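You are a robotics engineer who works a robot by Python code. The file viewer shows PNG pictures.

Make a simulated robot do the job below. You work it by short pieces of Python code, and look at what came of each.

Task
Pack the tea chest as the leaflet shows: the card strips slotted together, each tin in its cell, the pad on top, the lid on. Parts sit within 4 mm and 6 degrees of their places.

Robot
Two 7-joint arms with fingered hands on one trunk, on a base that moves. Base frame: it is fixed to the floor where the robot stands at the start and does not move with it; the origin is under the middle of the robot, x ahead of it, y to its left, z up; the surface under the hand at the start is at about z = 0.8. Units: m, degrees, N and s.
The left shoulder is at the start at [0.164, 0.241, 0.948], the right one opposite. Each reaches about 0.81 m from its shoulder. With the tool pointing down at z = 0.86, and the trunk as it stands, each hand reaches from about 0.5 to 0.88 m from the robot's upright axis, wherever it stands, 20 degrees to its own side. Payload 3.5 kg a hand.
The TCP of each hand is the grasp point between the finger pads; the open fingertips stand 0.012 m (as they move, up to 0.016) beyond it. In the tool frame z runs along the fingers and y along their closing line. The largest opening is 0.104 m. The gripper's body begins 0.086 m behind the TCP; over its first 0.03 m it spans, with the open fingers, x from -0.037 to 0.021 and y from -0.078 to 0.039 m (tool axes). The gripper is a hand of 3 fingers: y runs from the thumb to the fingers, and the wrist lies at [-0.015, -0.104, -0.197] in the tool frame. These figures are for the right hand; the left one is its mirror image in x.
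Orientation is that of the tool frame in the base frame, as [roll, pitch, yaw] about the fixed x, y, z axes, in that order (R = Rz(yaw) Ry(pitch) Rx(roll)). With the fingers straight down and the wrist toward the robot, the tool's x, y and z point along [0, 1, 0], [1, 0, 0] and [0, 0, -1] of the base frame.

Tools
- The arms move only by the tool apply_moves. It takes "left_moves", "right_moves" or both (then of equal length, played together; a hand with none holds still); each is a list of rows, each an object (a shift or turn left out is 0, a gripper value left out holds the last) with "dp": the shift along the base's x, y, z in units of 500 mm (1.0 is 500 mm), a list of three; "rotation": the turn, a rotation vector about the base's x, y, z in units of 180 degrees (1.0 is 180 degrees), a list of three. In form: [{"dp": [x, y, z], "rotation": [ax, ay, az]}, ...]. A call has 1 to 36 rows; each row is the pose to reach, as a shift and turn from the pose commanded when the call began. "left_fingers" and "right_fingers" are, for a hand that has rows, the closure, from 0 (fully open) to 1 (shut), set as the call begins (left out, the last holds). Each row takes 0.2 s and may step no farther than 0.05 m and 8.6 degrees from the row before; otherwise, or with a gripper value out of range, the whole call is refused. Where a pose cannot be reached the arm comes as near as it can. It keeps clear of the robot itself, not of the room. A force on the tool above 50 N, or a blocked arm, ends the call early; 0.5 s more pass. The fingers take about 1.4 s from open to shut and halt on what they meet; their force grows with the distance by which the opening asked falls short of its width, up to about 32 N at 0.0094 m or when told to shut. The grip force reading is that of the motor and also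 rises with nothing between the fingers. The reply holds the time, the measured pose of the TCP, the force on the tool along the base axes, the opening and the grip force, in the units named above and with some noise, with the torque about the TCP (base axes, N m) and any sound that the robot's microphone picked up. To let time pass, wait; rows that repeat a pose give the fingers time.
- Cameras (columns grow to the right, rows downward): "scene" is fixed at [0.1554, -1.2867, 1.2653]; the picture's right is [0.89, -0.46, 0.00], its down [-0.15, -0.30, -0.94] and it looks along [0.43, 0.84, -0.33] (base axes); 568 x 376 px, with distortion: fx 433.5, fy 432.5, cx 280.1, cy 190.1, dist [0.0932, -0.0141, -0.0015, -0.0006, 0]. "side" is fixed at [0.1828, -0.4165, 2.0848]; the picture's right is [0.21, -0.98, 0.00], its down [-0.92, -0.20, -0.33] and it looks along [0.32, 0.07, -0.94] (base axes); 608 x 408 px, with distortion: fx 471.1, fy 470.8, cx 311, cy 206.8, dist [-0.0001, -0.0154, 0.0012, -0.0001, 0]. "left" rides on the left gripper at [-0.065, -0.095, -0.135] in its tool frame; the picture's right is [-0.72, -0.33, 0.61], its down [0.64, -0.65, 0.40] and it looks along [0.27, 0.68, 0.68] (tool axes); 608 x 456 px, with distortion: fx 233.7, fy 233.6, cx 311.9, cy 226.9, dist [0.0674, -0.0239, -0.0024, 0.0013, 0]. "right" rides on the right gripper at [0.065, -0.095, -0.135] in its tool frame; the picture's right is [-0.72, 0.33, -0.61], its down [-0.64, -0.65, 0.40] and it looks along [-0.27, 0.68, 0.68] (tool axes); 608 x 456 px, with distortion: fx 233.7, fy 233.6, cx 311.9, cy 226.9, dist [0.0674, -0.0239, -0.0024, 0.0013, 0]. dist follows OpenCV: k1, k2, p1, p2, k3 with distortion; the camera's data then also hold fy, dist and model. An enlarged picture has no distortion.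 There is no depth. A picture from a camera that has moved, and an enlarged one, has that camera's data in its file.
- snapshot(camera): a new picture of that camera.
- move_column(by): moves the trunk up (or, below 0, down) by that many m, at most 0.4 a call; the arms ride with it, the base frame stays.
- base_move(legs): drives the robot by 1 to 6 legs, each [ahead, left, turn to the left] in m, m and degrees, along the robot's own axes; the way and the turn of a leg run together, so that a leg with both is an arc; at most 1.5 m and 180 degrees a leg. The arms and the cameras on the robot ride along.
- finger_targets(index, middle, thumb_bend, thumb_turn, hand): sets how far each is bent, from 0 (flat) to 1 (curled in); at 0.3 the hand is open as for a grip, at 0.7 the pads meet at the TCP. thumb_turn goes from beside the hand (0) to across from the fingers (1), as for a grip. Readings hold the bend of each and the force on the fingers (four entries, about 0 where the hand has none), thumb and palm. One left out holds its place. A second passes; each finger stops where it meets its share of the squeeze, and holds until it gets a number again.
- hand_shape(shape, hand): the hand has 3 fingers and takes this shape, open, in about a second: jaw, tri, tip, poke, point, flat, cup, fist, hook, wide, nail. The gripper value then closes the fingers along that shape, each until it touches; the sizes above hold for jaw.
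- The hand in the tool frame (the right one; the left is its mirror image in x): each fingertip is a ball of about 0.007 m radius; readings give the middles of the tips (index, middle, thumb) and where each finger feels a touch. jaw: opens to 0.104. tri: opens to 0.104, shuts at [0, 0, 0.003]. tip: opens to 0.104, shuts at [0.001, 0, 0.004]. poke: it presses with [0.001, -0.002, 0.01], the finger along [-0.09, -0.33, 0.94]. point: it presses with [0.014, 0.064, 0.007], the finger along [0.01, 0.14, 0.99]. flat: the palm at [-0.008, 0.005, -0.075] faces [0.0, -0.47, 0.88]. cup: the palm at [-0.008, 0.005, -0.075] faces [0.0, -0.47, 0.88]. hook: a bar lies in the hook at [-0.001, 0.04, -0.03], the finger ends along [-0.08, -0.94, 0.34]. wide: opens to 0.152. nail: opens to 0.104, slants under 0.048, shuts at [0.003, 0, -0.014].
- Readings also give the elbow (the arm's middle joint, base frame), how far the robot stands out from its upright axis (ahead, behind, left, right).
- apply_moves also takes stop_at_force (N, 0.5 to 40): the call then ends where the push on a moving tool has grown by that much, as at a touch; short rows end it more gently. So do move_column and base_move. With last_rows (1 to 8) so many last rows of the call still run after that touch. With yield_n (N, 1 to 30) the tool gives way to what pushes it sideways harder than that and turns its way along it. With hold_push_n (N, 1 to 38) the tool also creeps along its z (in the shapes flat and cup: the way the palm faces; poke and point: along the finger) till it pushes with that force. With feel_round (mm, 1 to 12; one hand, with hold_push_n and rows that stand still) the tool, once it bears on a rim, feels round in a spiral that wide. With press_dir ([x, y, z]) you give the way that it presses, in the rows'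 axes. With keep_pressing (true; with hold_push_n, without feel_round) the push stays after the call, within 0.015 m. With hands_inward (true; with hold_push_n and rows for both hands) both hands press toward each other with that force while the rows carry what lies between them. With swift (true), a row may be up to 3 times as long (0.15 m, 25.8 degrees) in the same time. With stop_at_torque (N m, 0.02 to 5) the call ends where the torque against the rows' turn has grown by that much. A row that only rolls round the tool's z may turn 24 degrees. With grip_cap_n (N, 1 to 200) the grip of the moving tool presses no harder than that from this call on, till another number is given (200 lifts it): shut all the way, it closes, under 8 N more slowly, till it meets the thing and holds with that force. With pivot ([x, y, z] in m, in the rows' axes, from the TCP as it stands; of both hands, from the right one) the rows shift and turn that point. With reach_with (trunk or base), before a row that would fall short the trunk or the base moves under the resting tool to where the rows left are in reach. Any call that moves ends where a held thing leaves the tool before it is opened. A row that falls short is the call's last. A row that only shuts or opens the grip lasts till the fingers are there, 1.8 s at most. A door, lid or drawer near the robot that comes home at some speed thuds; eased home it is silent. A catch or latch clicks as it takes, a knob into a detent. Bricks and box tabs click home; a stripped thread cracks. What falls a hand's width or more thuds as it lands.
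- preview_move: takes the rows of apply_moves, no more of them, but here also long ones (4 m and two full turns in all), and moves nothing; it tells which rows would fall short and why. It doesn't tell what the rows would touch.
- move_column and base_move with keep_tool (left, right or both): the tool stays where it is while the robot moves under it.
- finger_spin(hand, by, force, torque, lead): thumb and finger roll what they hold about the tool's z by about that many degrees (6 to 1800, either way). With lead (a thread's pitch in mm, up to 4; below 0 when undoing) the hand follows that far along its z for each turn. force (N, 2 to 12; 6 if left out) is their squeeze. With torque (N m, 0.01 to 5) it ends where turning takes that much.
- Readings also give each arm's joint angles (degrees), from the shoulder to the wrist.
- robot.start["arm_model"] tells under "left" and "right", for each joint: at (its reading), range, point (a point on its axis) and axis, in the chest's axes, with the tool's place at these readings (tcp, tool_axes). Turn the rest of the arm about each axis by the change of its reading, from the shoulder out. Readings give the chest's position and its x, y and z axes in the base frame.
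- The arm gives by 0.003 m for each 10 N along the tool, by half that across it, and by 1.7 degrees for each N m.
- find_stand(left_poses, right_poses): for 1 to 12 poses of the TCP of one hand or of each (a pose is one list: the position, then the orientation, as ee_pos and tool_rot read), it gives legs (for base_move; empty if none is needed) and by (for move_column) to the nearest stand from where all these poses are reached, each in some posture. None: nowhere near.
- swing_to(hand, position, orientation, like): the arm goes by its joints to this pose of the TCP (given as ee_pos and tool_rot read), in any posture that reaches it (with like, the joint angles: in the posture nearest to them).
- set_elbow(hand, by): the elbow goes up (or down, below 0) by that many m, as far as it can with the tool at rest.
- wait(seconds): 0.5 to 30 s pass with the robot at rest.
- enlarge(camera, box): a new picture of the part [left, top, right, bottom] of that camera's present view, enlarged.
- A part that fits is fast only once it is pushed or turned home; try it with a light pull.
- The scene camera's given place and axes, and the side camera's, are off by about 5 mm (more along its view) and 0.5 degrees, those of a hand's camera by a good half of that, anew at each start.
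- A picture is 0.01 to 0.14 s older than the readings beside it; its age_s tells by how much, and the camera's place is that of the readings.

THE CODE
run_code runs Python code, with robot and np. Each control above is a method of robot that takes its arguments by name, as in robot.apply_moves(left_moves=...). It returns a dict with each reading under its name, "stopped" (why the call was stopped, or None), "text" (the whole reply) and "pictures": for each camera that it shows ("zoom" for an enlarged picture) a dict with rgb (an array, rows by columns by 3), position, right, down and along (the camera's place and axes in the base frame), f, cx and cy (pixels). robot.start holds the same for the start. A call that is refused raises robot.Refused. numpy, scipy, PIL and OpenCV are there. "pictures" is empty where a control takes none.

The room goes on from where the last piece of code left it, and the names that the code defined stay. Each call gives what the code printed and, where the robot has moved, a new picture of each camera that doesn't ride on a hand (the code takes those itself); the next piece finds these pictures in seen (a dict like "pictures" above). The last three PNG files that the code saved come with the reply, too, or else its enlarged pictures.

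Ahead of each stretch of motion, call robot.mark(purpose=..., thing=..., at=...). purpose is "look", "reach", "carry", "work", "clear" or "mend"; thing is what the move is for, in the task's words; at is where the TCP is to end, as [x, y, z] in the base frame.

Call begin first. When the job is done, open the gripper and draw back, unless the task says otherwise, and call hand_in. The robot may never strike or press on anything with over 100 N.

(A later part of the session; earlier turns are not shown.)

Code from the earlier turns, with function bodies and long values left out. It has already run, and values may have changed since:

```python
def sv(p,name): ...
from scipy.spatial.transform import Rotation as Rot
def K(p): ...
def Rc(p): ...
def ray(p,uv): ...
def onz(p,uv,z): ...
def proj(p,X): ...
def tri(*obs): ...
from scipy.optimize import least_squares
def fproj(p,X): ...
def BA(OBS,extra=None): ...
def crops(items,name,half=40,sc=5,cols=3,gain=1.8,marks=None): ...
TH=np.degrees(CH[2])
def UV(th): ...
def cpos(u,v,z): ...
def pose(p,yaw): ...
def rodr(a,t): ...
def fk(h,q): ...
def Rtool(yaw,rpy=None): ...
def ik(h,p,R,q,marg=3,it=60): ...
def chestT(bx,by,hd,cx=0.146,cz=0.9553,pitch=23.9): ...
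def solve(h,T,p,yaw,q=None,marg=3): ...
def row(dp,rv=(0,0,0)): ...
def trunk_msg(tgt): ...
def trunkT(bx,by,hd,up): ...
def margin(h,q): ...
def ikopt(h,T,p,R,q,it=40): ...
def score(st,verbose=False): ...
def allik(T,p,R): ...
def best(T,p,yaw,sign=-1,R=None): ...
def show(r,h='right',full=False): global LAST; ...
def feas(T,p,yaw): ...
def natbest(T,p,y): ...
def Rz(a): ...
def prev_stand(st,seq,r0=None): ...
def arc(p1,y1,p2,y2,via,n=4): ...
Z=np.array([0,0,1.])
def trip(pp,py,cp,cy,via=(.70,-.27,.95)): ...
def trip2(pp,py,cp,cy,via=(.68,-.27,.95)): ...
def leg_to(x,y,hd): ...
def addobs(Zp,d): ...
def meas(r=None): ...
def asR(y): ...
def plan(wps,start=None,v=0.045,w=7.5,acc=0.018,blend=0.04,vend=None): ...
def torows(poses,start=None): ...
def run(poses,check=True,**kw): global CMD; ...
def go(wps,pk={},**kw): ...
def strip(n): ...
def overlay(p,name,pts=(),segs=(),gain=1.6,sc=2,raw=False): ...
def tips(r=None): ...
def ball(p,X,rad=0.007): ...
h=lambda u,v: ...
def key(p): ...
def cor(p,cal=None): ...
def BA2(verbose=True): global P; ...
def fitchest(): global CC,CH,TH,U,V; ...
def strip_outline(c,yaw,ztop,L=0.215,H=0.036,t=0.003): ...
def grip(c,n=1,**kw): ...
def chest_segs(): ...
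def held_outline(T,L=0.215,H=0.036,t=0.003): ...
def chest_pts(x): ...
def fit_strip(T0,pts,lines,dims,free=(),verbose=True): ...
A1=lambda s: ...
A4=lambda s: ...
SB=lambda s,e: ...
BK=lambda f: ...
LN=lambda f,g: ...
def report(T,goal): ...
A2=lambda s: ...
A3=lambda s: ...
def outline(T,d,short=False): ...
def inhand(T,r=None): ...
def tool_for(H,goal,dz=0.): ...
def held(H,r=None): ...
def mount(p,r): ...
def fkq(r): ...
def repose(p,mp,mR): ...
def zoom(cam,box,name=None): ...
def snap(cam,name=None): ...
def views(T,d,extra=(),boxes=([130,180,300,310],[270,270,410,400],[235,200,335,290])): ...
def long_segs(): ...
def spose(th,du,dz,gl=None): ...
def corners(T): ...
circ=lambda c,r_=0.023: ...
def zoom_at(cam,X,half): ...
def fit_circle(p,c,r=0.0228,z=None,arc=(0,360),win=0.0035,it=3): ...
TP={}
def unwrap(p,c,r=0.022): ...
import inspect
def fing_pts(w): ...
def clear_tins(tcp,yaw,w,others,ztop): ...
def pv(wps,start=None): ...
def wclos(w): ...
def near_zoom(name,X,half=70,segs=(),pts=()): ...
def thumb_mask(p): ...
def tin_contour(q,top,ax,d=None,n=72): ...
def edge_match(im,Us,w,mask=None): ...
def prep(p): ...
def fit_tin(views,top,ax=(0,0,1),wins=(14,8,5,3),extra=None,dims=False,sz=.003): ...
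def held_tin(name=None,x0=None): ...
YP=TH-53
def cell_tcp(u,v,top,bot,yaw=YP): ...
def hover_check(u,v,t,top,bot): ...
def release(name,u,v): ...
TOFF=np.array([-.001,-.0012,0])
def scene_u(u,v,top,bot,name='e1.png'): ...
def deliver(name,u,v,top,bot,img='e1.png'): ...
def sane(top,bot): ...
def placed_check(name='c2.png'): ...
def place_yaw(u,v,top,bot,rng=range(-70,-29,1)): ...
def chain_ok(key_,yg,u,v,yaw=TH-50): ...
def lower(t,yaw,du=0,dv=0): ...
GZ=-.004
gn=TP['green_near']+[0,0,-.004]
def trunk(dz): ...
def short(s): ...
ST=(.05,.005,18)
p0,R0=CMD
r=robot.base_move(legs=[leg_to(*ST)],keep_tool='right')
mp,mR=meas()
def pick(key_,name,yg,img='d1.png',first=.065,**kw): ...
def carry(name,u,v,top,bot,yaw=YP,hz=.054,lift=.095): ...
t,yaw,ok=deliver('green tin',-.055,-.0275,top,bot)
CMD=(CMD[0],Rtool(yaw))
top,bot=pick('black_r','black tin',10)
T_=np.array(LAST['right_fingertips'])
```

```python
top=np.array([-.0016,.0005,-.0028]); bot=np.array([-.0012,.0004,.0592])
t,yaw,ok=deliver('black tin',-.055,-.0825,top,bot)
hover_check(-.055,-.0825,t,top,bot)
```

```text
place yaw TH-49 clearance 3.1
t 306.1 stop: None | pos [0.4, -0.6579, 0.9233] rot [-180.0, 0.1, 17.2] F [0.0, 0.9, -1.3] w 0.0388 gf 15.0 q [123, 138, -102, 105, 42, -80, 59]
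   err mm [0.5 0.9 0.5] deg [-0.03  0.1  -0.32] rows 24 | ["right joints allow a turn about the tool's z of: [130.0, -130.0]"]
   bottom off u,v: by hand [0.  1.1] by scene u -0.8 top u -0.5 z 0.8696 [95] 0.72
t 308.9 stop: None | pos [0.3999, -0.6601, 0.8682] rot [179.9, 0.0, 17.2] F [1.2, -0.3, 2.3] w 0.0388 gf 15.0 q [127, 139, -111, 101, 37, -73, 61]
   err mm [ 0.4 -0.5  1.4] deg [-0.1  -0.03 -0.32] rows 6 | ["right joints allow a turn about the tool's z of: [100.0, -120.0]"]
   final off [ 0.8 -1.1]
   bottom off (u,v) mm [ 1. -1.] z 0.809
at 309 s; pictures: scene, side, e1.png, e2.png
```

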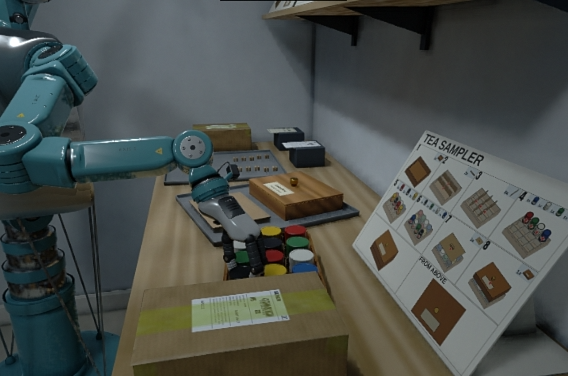

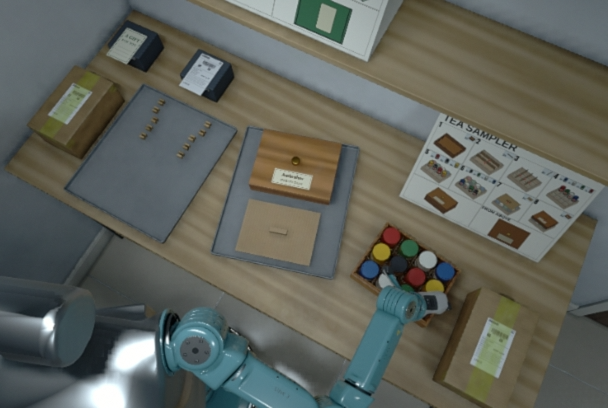

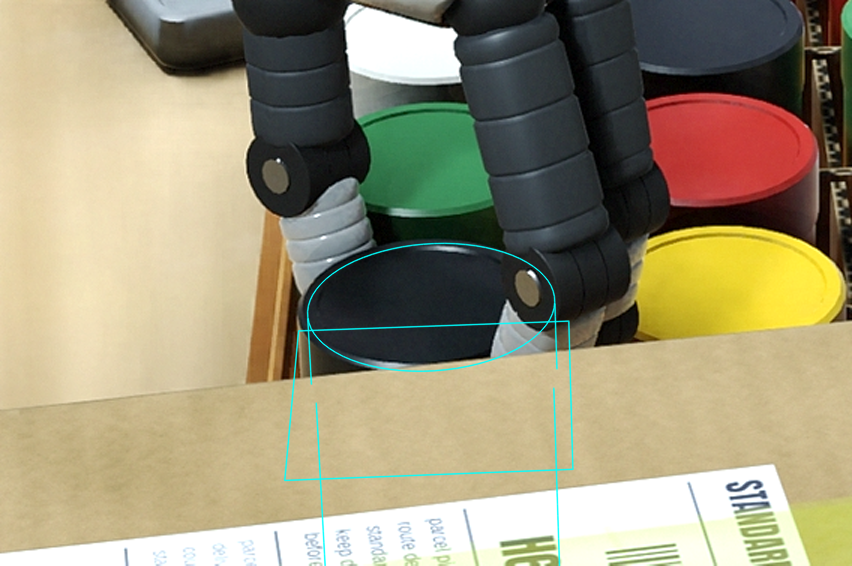

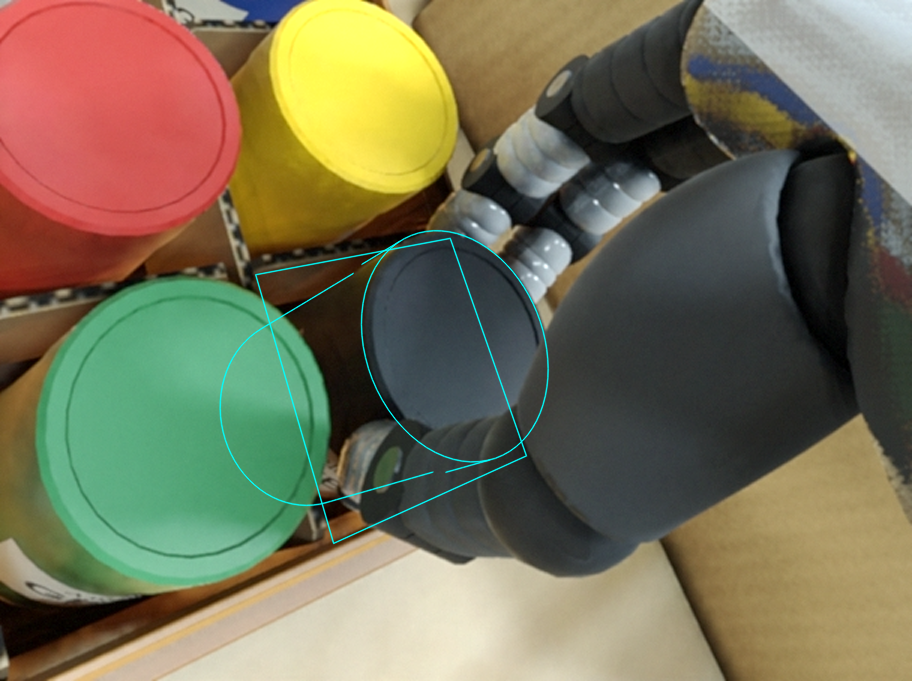

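```python
def box_segs(c,yaw,hx,hy,z0,z1):
    u,v=UV(yaw); f=lambda z:[np.array([c[0],c[1],z])+i*hx*u+j*hy*v for i,j in [(1,1),(1,-1),(-1,-1),(-1,1),(1,1)]]
    a,b=f(z0),f(z1); return [np.array(a),np.array(b)]+[np.array([a[i],b[i]]) for i in range(4)]
pdc=np.array([.528,-.2435,.818])
za=zoom_at('side',pdc,42); zb=zoom_at('scene',pdc,32); zc_=zoom_at('scene',pdc+.005*Z,10); zd=zoom_at('side',pdc+.005*Z,14)
sg=box_segs(pdc,.2,.0785,.1045,.815,.818)+box_segs(pdc,.2,.006,.0225,.818,.829)
overlay(za,'f1.png',segs=sg,sc=2,gain=1.3); overlay(zb,'f2.png',segs=sg,sc=2,gain=1.6)
overlay(zc_,'f3.png',segs=sg,sc=1.5,gain=1.6)
```

```text
at 309 s; pictures: f1.png, f2.png, f3.png
```

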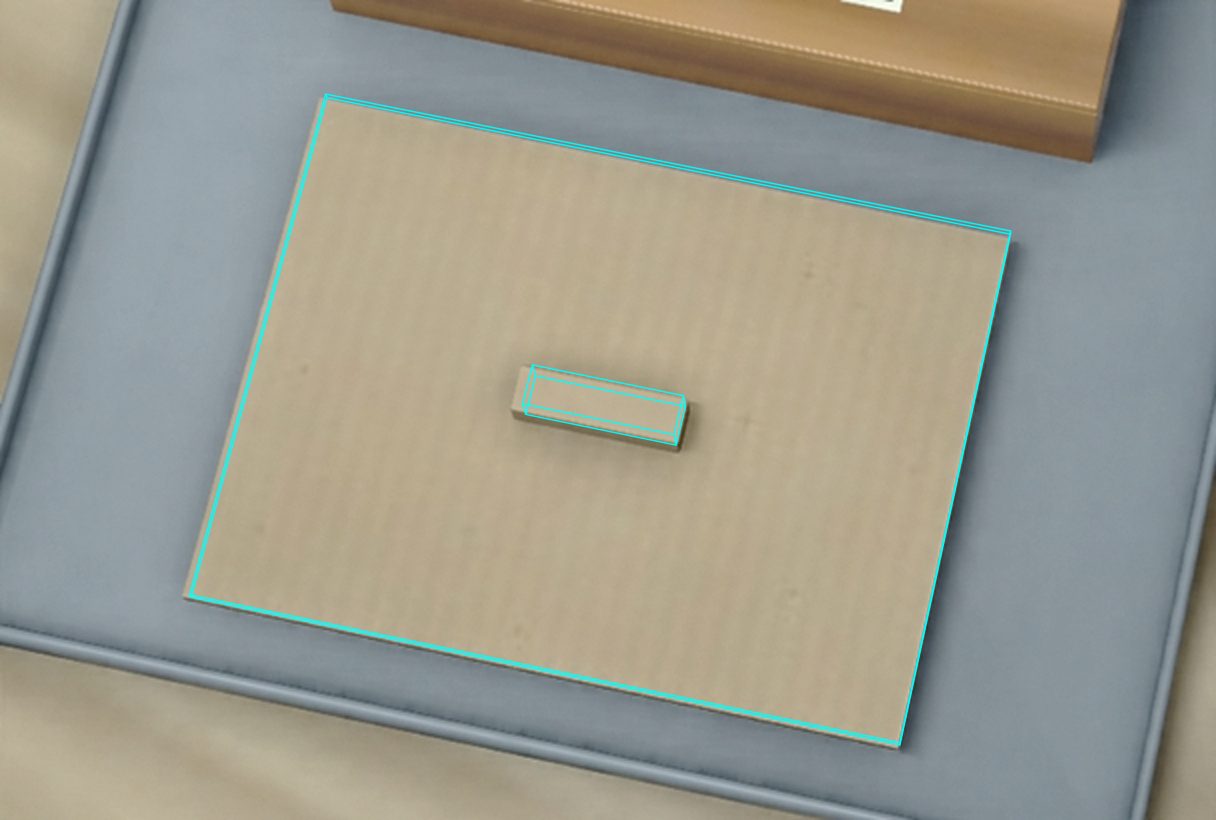

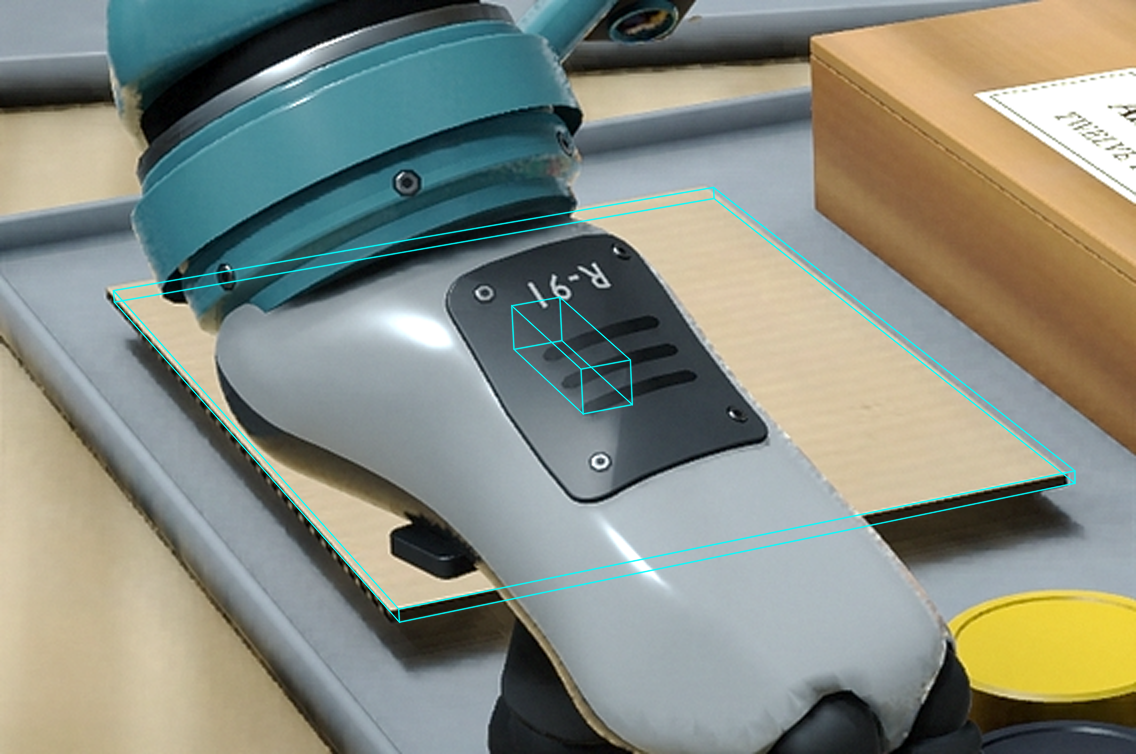

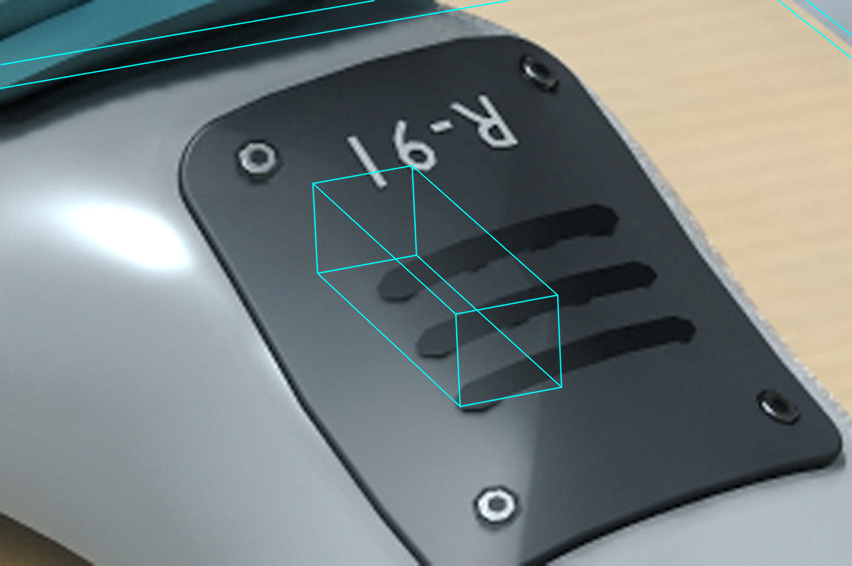

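```python
qa,qb=cor(za),cor(zb)
obs=[(qa,(1,1),(320,96)),(qa,(1,-1),(1011,236)),(qa,(-1,-1),(899,745)),(qa,(-1,1),(184,596)),(qb,(-1,1),(106,288)),(qb,(1,1),(709,187)),(qb,(1,-1),(1066,476)),(qb,(-1,-1),(393,611))]
def f(x):
    u,v=UV(x[3]); return np.concatenate([proj(q,x[:3]+i*x[4]*u+j*x[5]*v)[0]-np.array(h(*px)) for q,(i,j),px in obs])
s=least_squares(f,[.528,-.2435,.818,.2,.0785,.1045],x_scale=[1e-3]*3+[.3,1e-3,1e-3]); print(np.round(s.x,4),np.round(s.fun,1)); PAD=s.x
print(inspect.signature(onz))
for zt in (.828,.830):
    c=np.array([onz(qa,h(*px),zt) for px in [(520,366),(686,398),(677,441),(511,409)]]).reshape(4,3); print(zt,np.round(c,4).tolist(),np.round(c.mean(0),4))
print([np.round(onz(qa,h(*px),PAD[2]),4) for px in [(513,418),(679,450)]])
```

```text
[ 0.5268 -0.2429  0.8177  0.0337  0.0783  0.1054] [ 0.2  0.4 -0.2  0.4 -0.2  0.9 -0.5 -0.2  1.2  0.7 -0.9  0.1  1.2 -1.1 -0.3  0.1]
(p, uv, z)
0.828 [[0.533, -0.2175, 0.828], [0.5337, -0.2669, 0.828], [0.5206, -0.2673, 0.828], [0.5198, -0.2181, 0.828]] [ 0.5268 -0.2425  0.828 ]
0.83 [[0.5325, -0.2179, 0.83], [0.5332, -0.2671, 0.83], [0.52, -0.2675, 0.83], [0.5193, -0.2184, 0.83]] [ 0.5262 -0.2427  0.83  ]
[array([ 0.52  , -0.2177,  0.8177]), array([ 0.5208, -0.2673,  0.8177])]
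at 309 s; pictures: none, as the robot has not moved
```

```python
CMD=(CMD[0]+np.array([.0004,.0002,.0004]),CMD[1])
release('black tin',-.055,-.0825)
p0,R0=CMD
gp=np.array([.5268,-.2429+.001,.8287]); yp=.1
robot.mark(purpose='reach',thing='pad',at=[float(x) for x in gp])
r=go([(p0+.06*Z,R0,.03),([.54,-.44,.915],-35,.15),(gp+.055*Z,yp,.03),(gp+.014*Z,yp)],pk=dict(acc=.011,vend=.004))
placed_check()
sg=box_segs(PAD[:3],PAD[3],PAD[4],PAD[5],PAD[2]-.003,PAD[2])+box_segs(PAD[:3],PAD[3],.0065,.0247,PAD[2],.828)
zc_=zoom_at('scene',PAD[:3]+.012*Z,16); overlay(zc_,'f3.png',segs=sg,sc=1.5,gain=1.6)
ph=snap('right'); overlay(ph,'f4.png',segs=sg,sc=2,gain=1.2)
```

```text
t 310.1 stop: None | pos [0.399, -0.6595, 0.8675] rot [-180.0, 0.0, 17.2] F [-1.0, -0.1, -0.2] w 0.0534 gf 0.0 q [127, 139, -112, 101, 37, -73, 61]
   tips [[0.0057, 0.0335, 0.0039], [-0.0103, 0.0355, 0.0046], [-0.0011, -0.0355, 0.0034]] ff [0.1, 0.0, 0.0, 0.0, 0.1, 0.1]
t 314.0 stop: None | pos [0.5272, -0.2412, 0.8437] rot [179.8, -0.2, 89.6] F [-1.1, 0.9, 0.3] w 0.0533 gf 0.1 q [106, 92, -131, 137, 23, -60, 87]
   err mm [0.4 0.7 1. ] deg [ 0.2 -0.2 -0.5] rows 17 | ["right joints allow a turn about the tool's z of: [100.0, -40.0]"]
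   placed off u,v mm (-1.0,2.0) (-2.2,-0.3) (-0.7,-0.7) (-0.5,0.8) (0.6,-0.2) (-0.6,0.5) (-2.1,-0.1) (-0.7,0.3) (-1.5,-1.0) (-0.8,-0.3) (-0.8,-0.4) (-0.6,-2.7)
at 314 s; pictures: scene, side, c2.png, f3.png, f4.png
```

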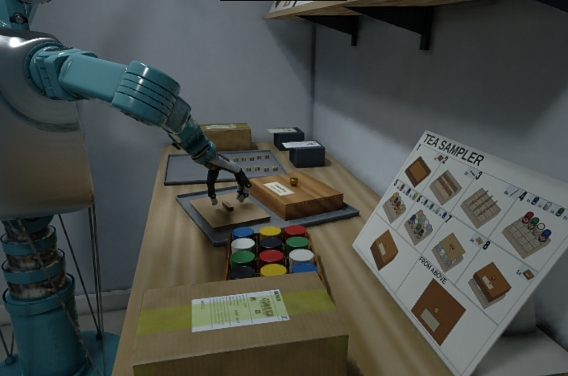

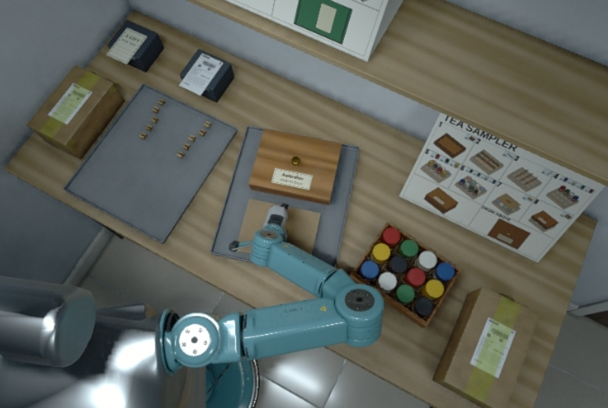

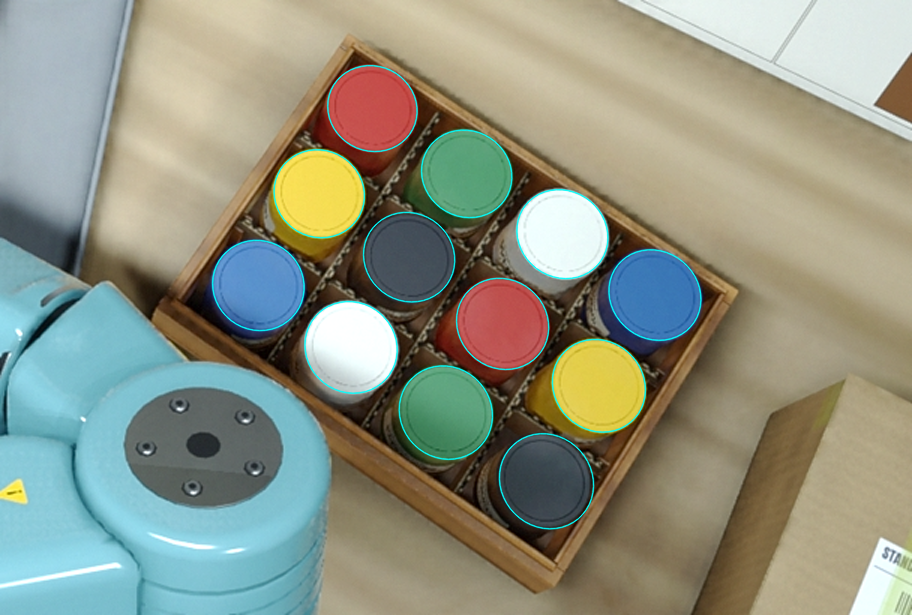

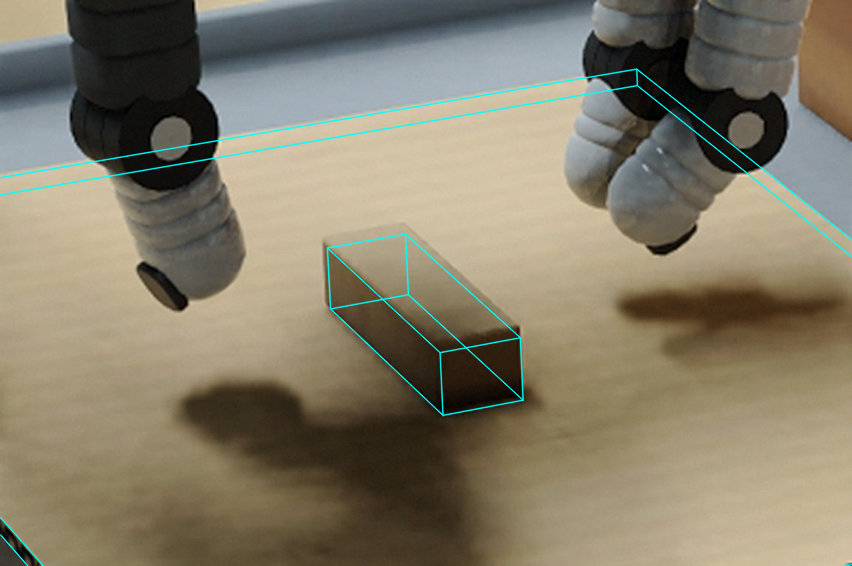

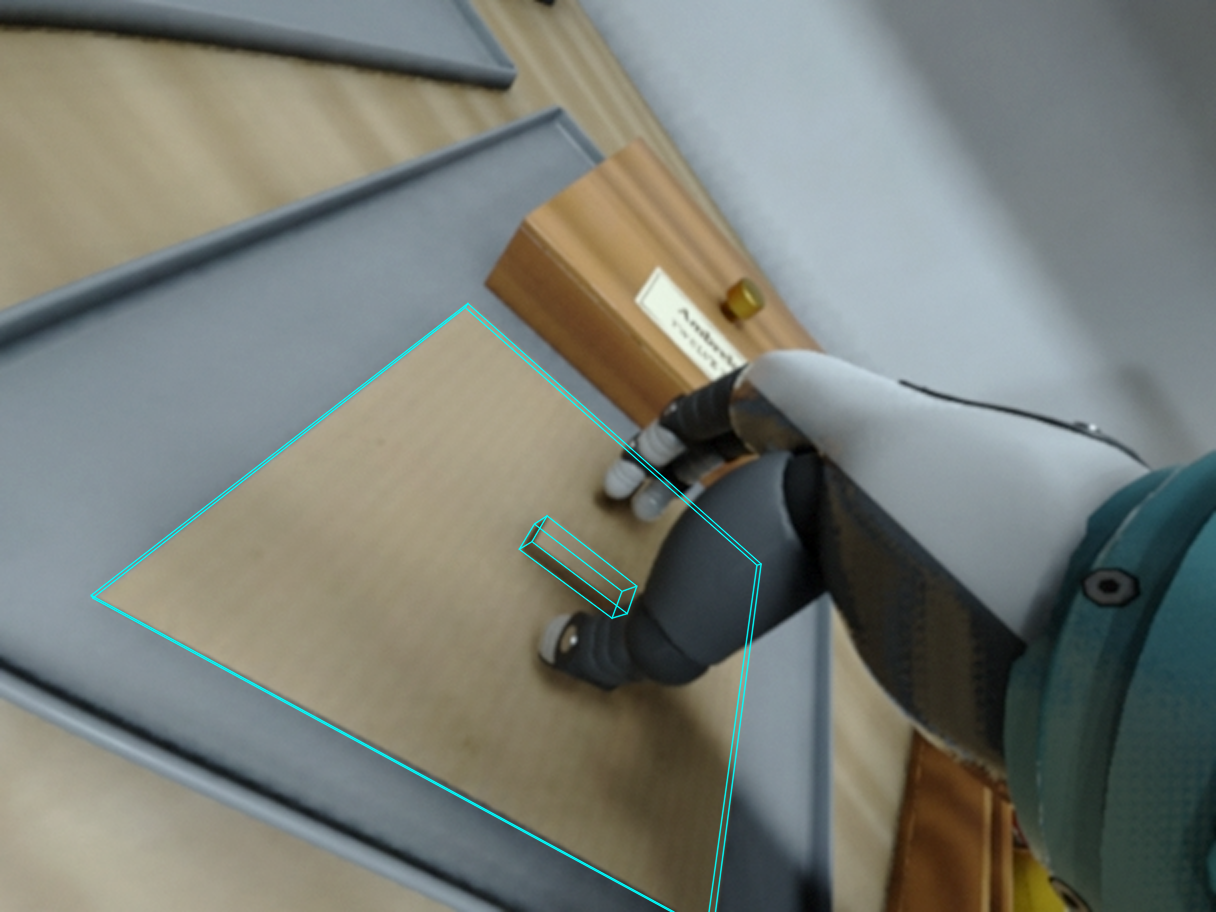

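```python
zl=zoom_at('side',cpos(-.055,-.0825,.86),17); overlay(zl,'f1.png',segs=[circ(cpos(-.055,-.0825,.8716),.0228)]+chest_segs(),sc=1.5,gain=2.2)
tp_=cpos(0,0,.8716+.003+.011)
print(pv([(gp,yp),(gp+.03*Z,yp),([.53,-.33,.90],-5),([.515,-.47,.915],-15),(tp_+.03*Z,TH),(tp_,TH)]).split('\n')[0])
r=go([(gp+.0003*Z,yp)],pk=dict(acc=.005),stop_at_force=2,right_fingers=wclos(.026))
zc_=zoom_at('scene',PAD[:3]+.012*Z,16); overlay(zc_,'f3.png',segs=[],sc=1.5,gain=1.8)
print(r['right_fingertips'],r['right_finger forces'])
```

```text
every row is in reach
t 315.3 stop: None | pos [0.5284, -0.2416, 0.8306] rot [179.8, -0.2, 89.6] F [-0.9, 0.4, 1.5] w 0.024 gf 0.0 q [104, 90, -132, 135, 20, -58, 91]
   err mm [1.6 0.3 1.6] deg [ 0.2 -0.2 -0.5] rows 4 | ["right joints allow a turn about the tool's z of: [90.0, -30.0]"]
[[0.0066, 0.0177, 0.0036], [-0.0108, 0.0199, 0.0033], [0.0004, -0.0183, 0.0028]] [1.0, 0.1, 0.1, 0.1, 0.7, 0.0]
at 315 s; pictures: scene, side, f1.png, f3.png
```

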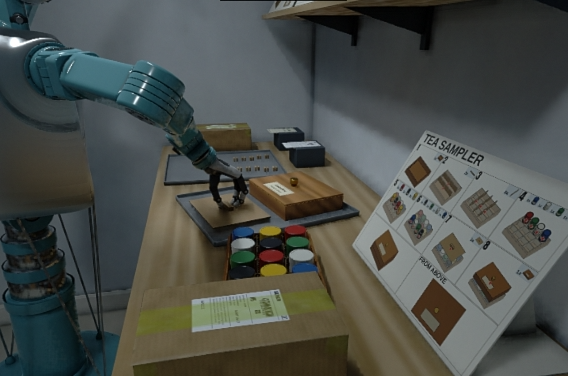

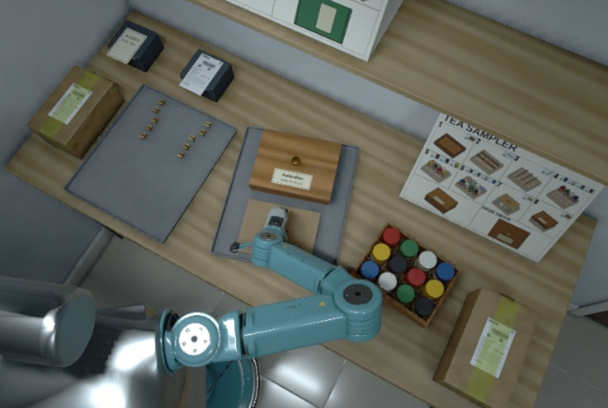

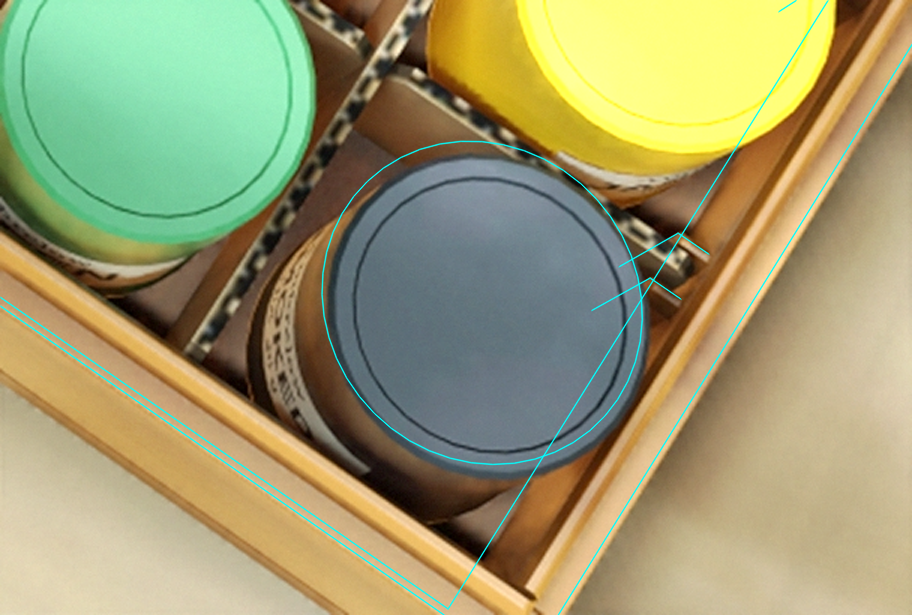

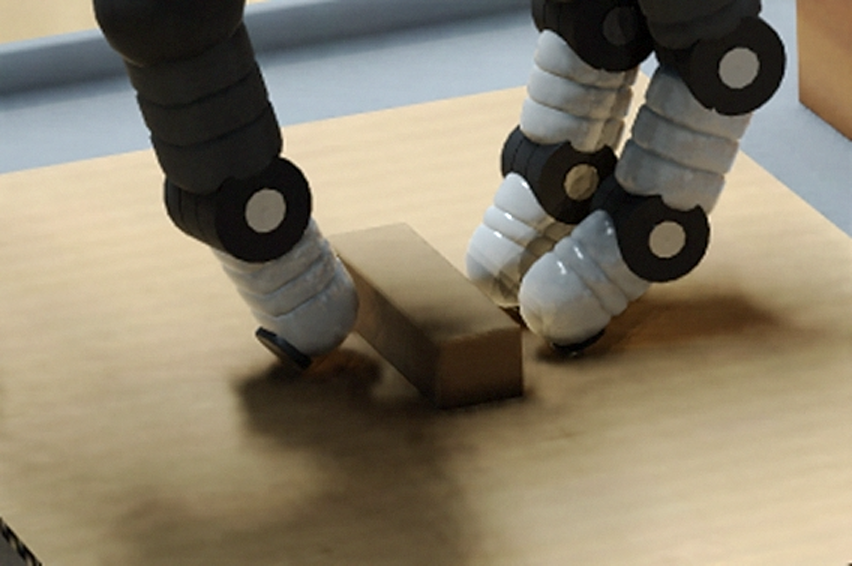

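```python
r=grip(1.0,n=3,grip_cap_n=18)
zc_=zoom_at('scene',PAD[:3]+.012*Z,16); overlay(zc_,'f3.png',segs=[],sc=1.5,gain=1.8)
ph=snap('right'); overlay(ph,'f4.png',segs=sg,sc=2,gain=1.2)
zb=zoom_at('scene',pdc,32); overlay(zb,'f2.png',segs=sg,sc=2,gain=1.6)
```

```text
t 316.4 stop: None | pos [0.5284, -0.2421, 0.831] rot [179.8, -0.2, 89.6] F [1.3, 0.9, 3.2] w 0.008 gf 18.1 q [104, 91, -132, 135, 20, -58, 90]
   tips [[0.0058, 0.0122, 0.0035], [-0.011, 0.0115, 0.0038], [-0.0002, -0.0124, 0.0034]] ff [7.3, 4.4, 0.1, 0.0, 13.0, 0.1]
at 316 s; pictures: scene, side, f3.png, f4.png, f2.png
```

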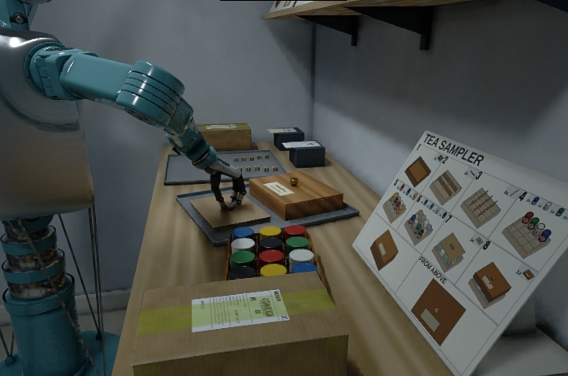

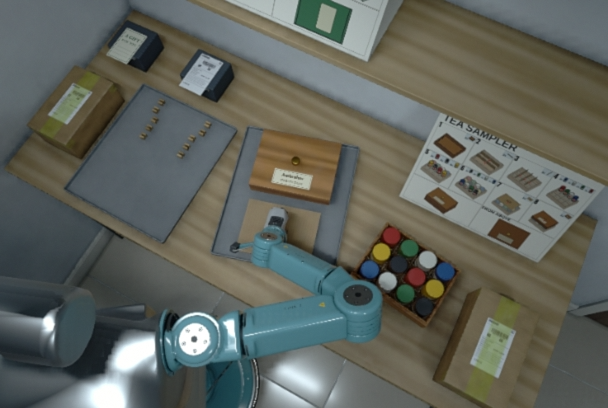

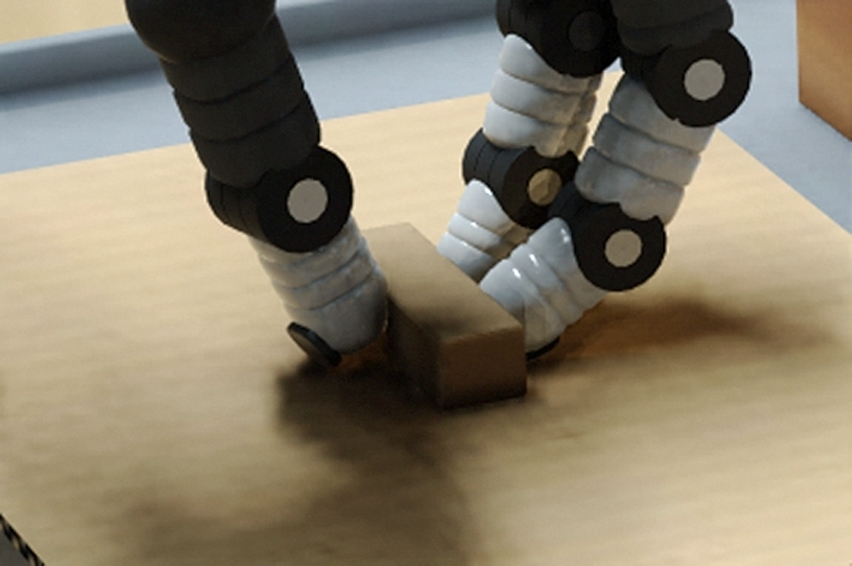

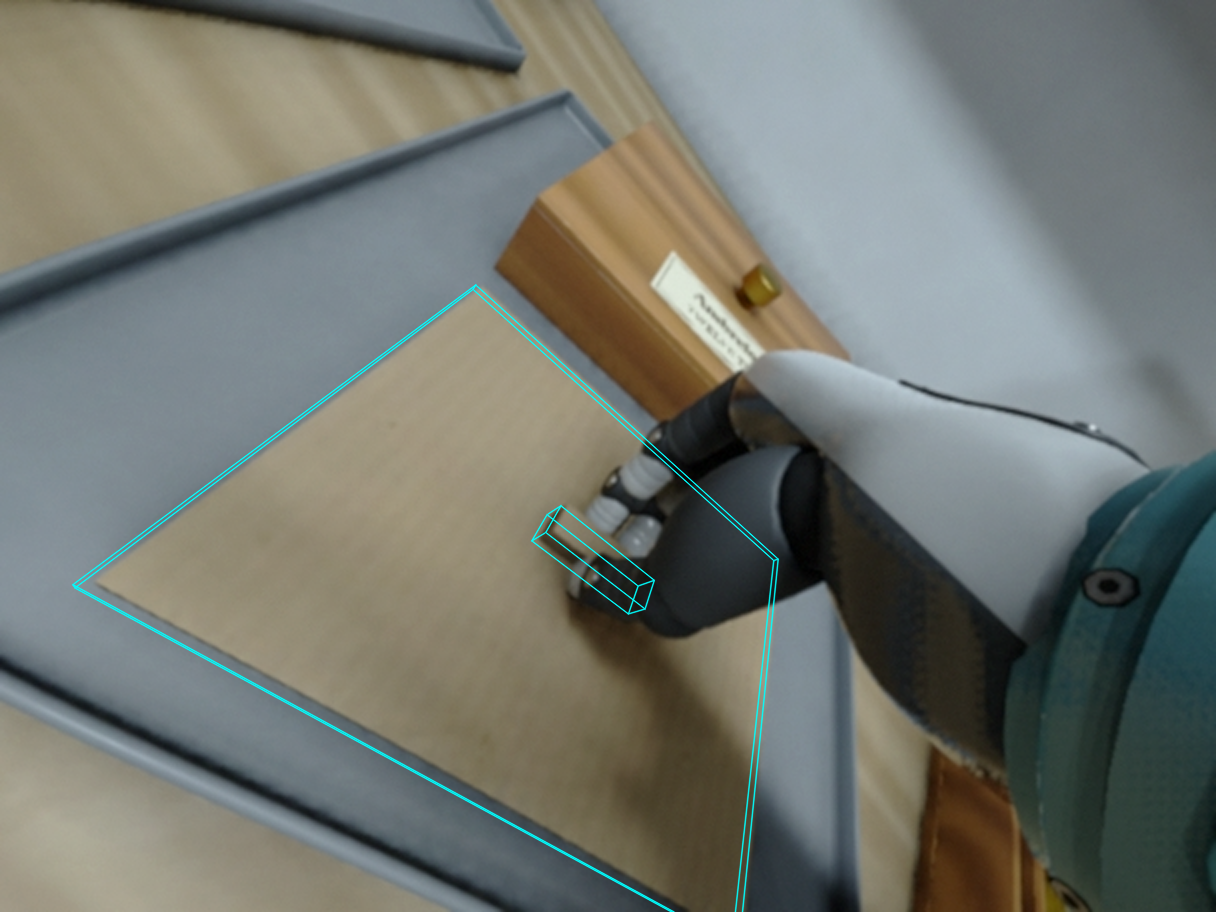

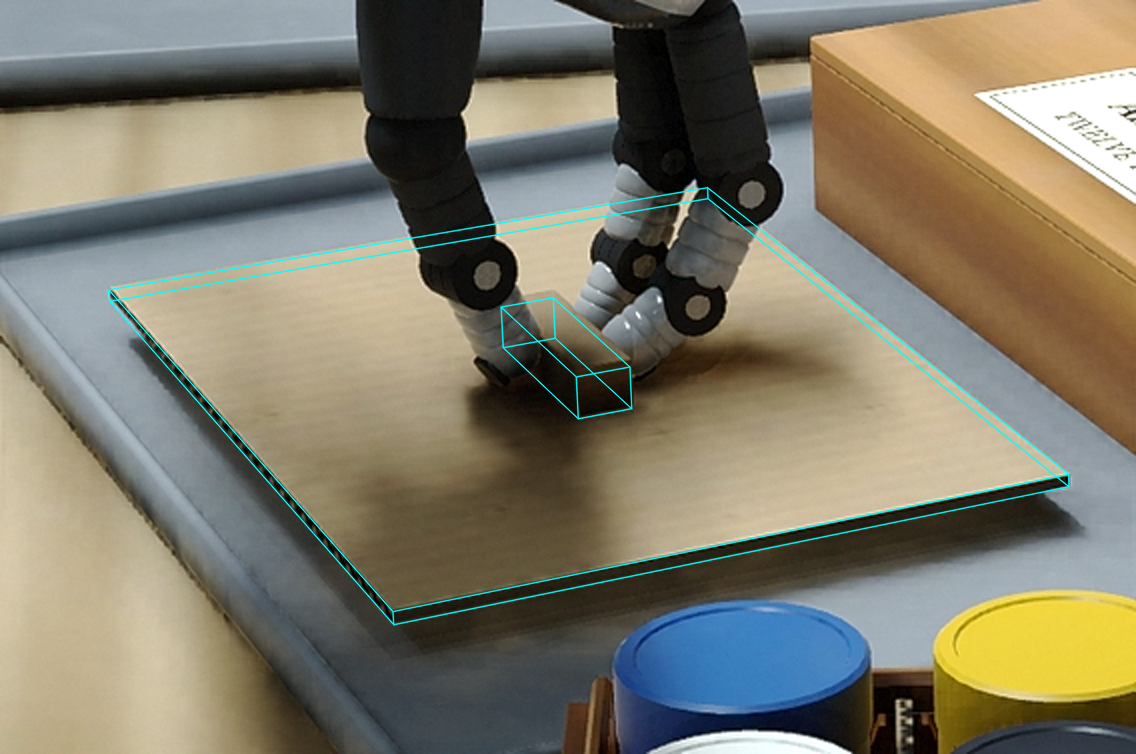

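```python
p0,R0=CMD; yq=TH+.6
tp_=cpos(0,0,.886)+Rz(TH)@np.array([-.0007,.001,0])
robot.mark(purpose='carry',thing='pad',at=[float(x) for x in tp_])
r=go([(p0+.045*Z,R0,.025),([.528,-.315,.912],-4,.05),([.51,-.47,.93],-15,.1),(tp_+.04*Z,yq,.03),(tp_+.013*Z,yq)],pk=dict(acc=.008,vend=.004,v=.04))
sgp=box_segs(cpos(0,0,0),TH,PAD[4],PAD[5],.8716+.013,.8746+.013)
za=zoom('side',[345,215,470,332]); overlay(za,'f1.png',segs=sgp,sc=2,gain=1.3)
zb=zoom_at('scene',cpos(0,0,.875),42); overlay(zb,'f2.png',segs=sgp,sc=2,gain=1.6)
ph=snap('right'); overlay(ph,'f4.png',segs=sgp,sc=2,gain=1.2)
```

```text
t 320.0 stop: None | pos [0.4824, -0.6058, 0.8987] rot [179.9, 0.2, 66.7] F [0.3, -0.3, -0.1] w 0.0061 gf 18.0 q [100, 128, -105, 97, 77, -41, 17]
   err mm [ 0.9 -1.1 -0.3] deg [-0.22 -0.01 -0.42] rows 16 | ["right joints allow a turn about the tool's z of: [170.0, -90.0]"]
at 320 s; pictures: scene, side, f1.png, f2.png, f4.png
```

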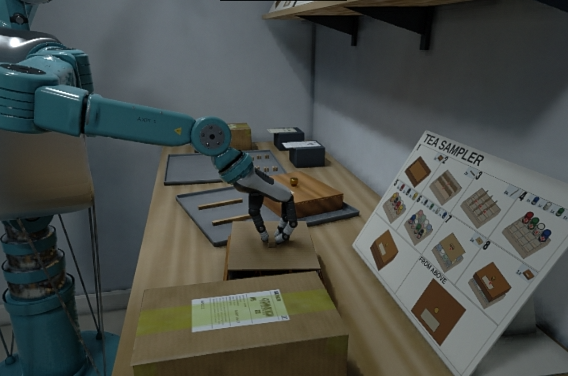

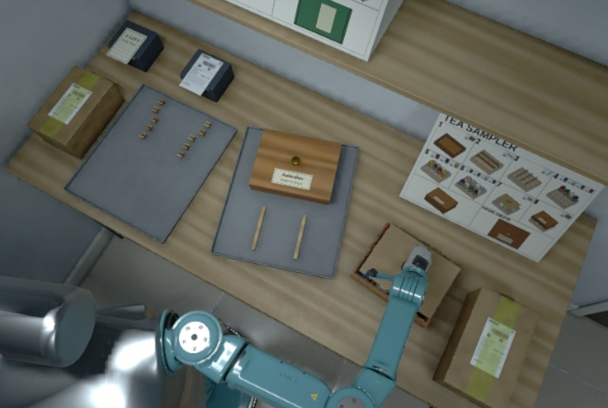

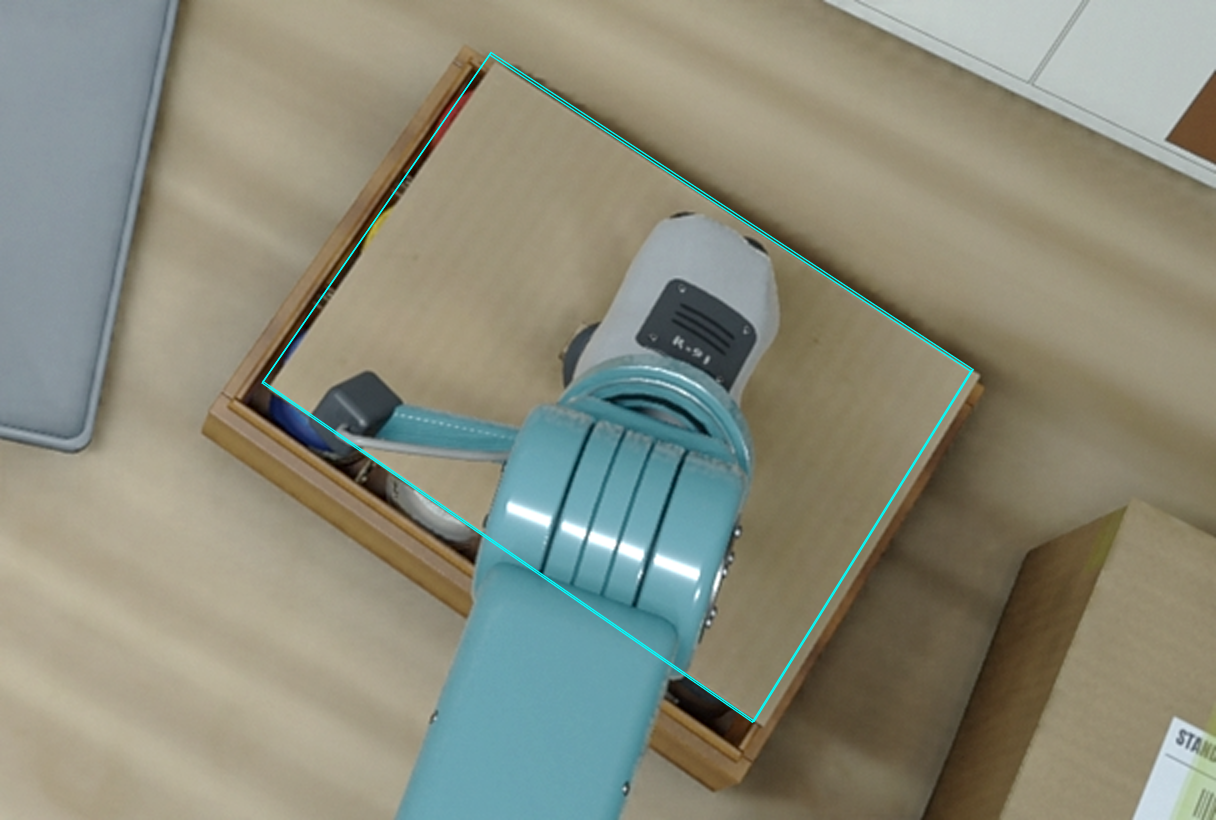

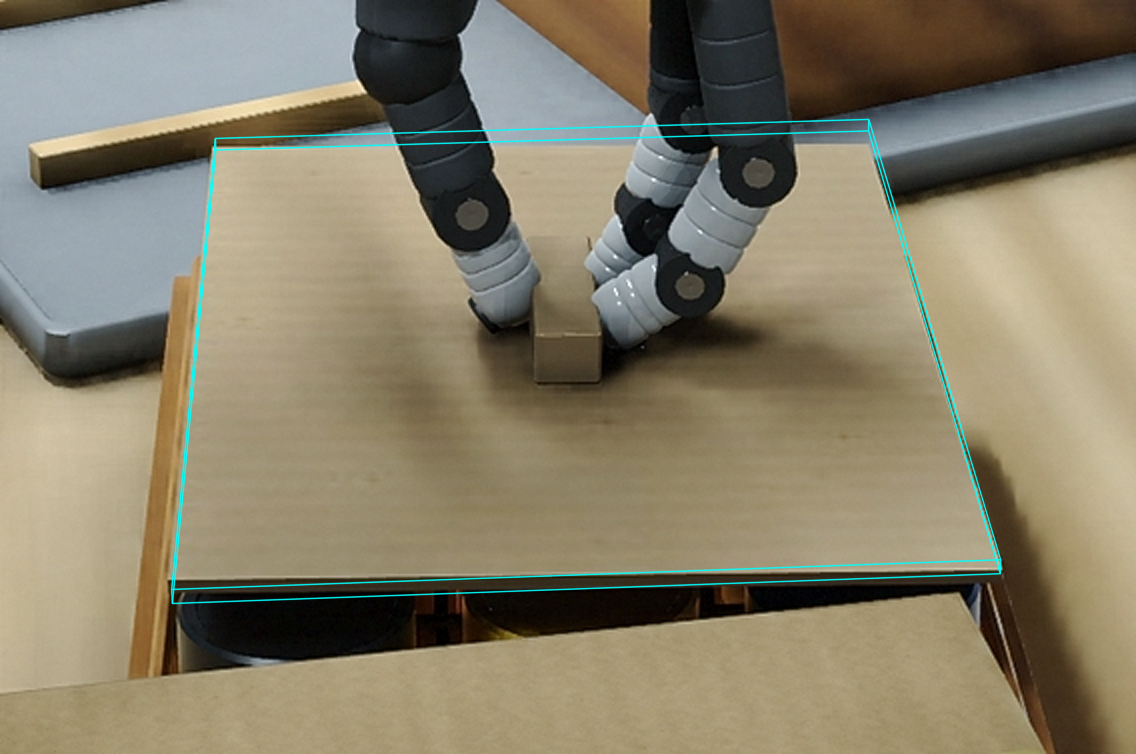

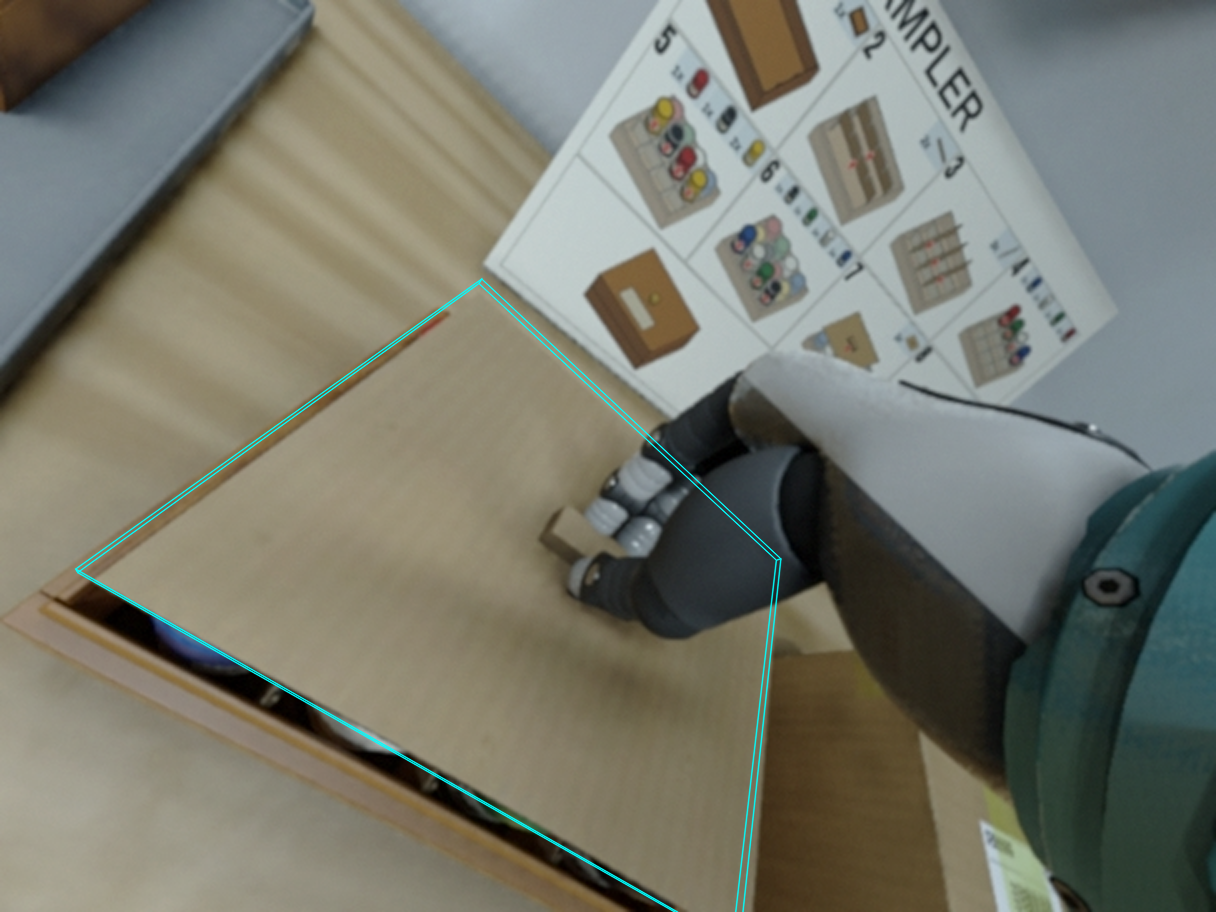

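```python
qa,qb=cor(za),cor(zb)
obs=[(qa,(1,1),(495,62)),(qa,(1,-1),(981,376)),(qa,(-1,-1),(760,723)),(qa,(-1,1),(270,384)),(qb,(-1,1),(212,151)),(qb,(1,1),(877,143)),(qb,(1,-1),(1002,571)),(qb,(-1,-1),(168,579))]
RC=Rz(TH)
def padpose(x): return cpos(x[0],x[1],x[2]),RC@Rot.from_rotvec(np.radians(x[3:6])).as_matrix()
def f(x):
    c,R=padpose(x); return np.concatenate([proj(q,c+R@np.array([i*PAD[4],j*PAD[5],0]))[0]-np.array(h(*px)) for q,(i,j),px in obs])
s=least_squares(f,[0,0,.8876,0,0,0],x_scale=[1e-3]*3+[.3]*3); print(np.round(s.x,4),np.round(s.fun,1))
```

```text
[ 0.0001 -0.003   0.8866 -1.3758  1.324  -0.2584] [ 0.8 -1.  -0.6 -0.4  1.   0.9 -0.4  0.4  2.7 -0.9 -2.5  1.  -0.5 -0.7  0.1  0.7]
at 320 s; pictures: none, as the robot has not moved
```

```python
x=s.x; c,R=padpose(x); dR=RC@R.T; p0,R0=CMD
pn=cpos(0,0,0)*[1,1,0]+[0,0,c[2]]+dR@(p0-c)+(meas()[0]-p0)*0; Rn=dR@R0
pn=p0+(pn-p0)
print(np.round((pn-p0)*1000,1))
r=go([(pn-.005*Z,Rn,.002),(pn-.0135*Z,Rn)],pk=dict(acc=.004,vend=.002),stop_at_force=2.5)
sgp=box_segs(cpos(0,0,0),TH,PAD[4],PAD[5],.8716,.8746)
za=zoom('side',[345,215,470,332]); overlay(za,'f1.png',segs=sgp,sc=2,gain=1.3)
zb=zoom_at('scene',cpos(0,0,.875),42); overlay(zb,'f2.png',segs=sgp,sc=2,gain=1.6)
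```

```text
[0.7 2.7 0.1]
t 321.8 stop: stopped in row 5 (right hand): the force on the tool changed by as much as was asked; the commanded pose now lies on the row's line, as far along as the tool got | pos [0.4823, -0.6019, 0.8872] rot [178.7, -1.2, 67.1] F [-0.7, 0.7, 1.9] w 0.0061 gf 17.7 q [103, 129, -108, 97, 77, -38, 16]
   err mm [0.1 0.1 1.6] deg [-0.13  0.1  -0.29] rows 5 | ["right joints allow a turn about the tool's z of: [180.0, -90.0]", "stopped in row 5 (right hand): the force on the tool changed by as much as was asked; the commanded pose now lies on the row's line, as far along as the tool got"]
at 322 s; pictures: scene, side, f1.png, f2.png
```

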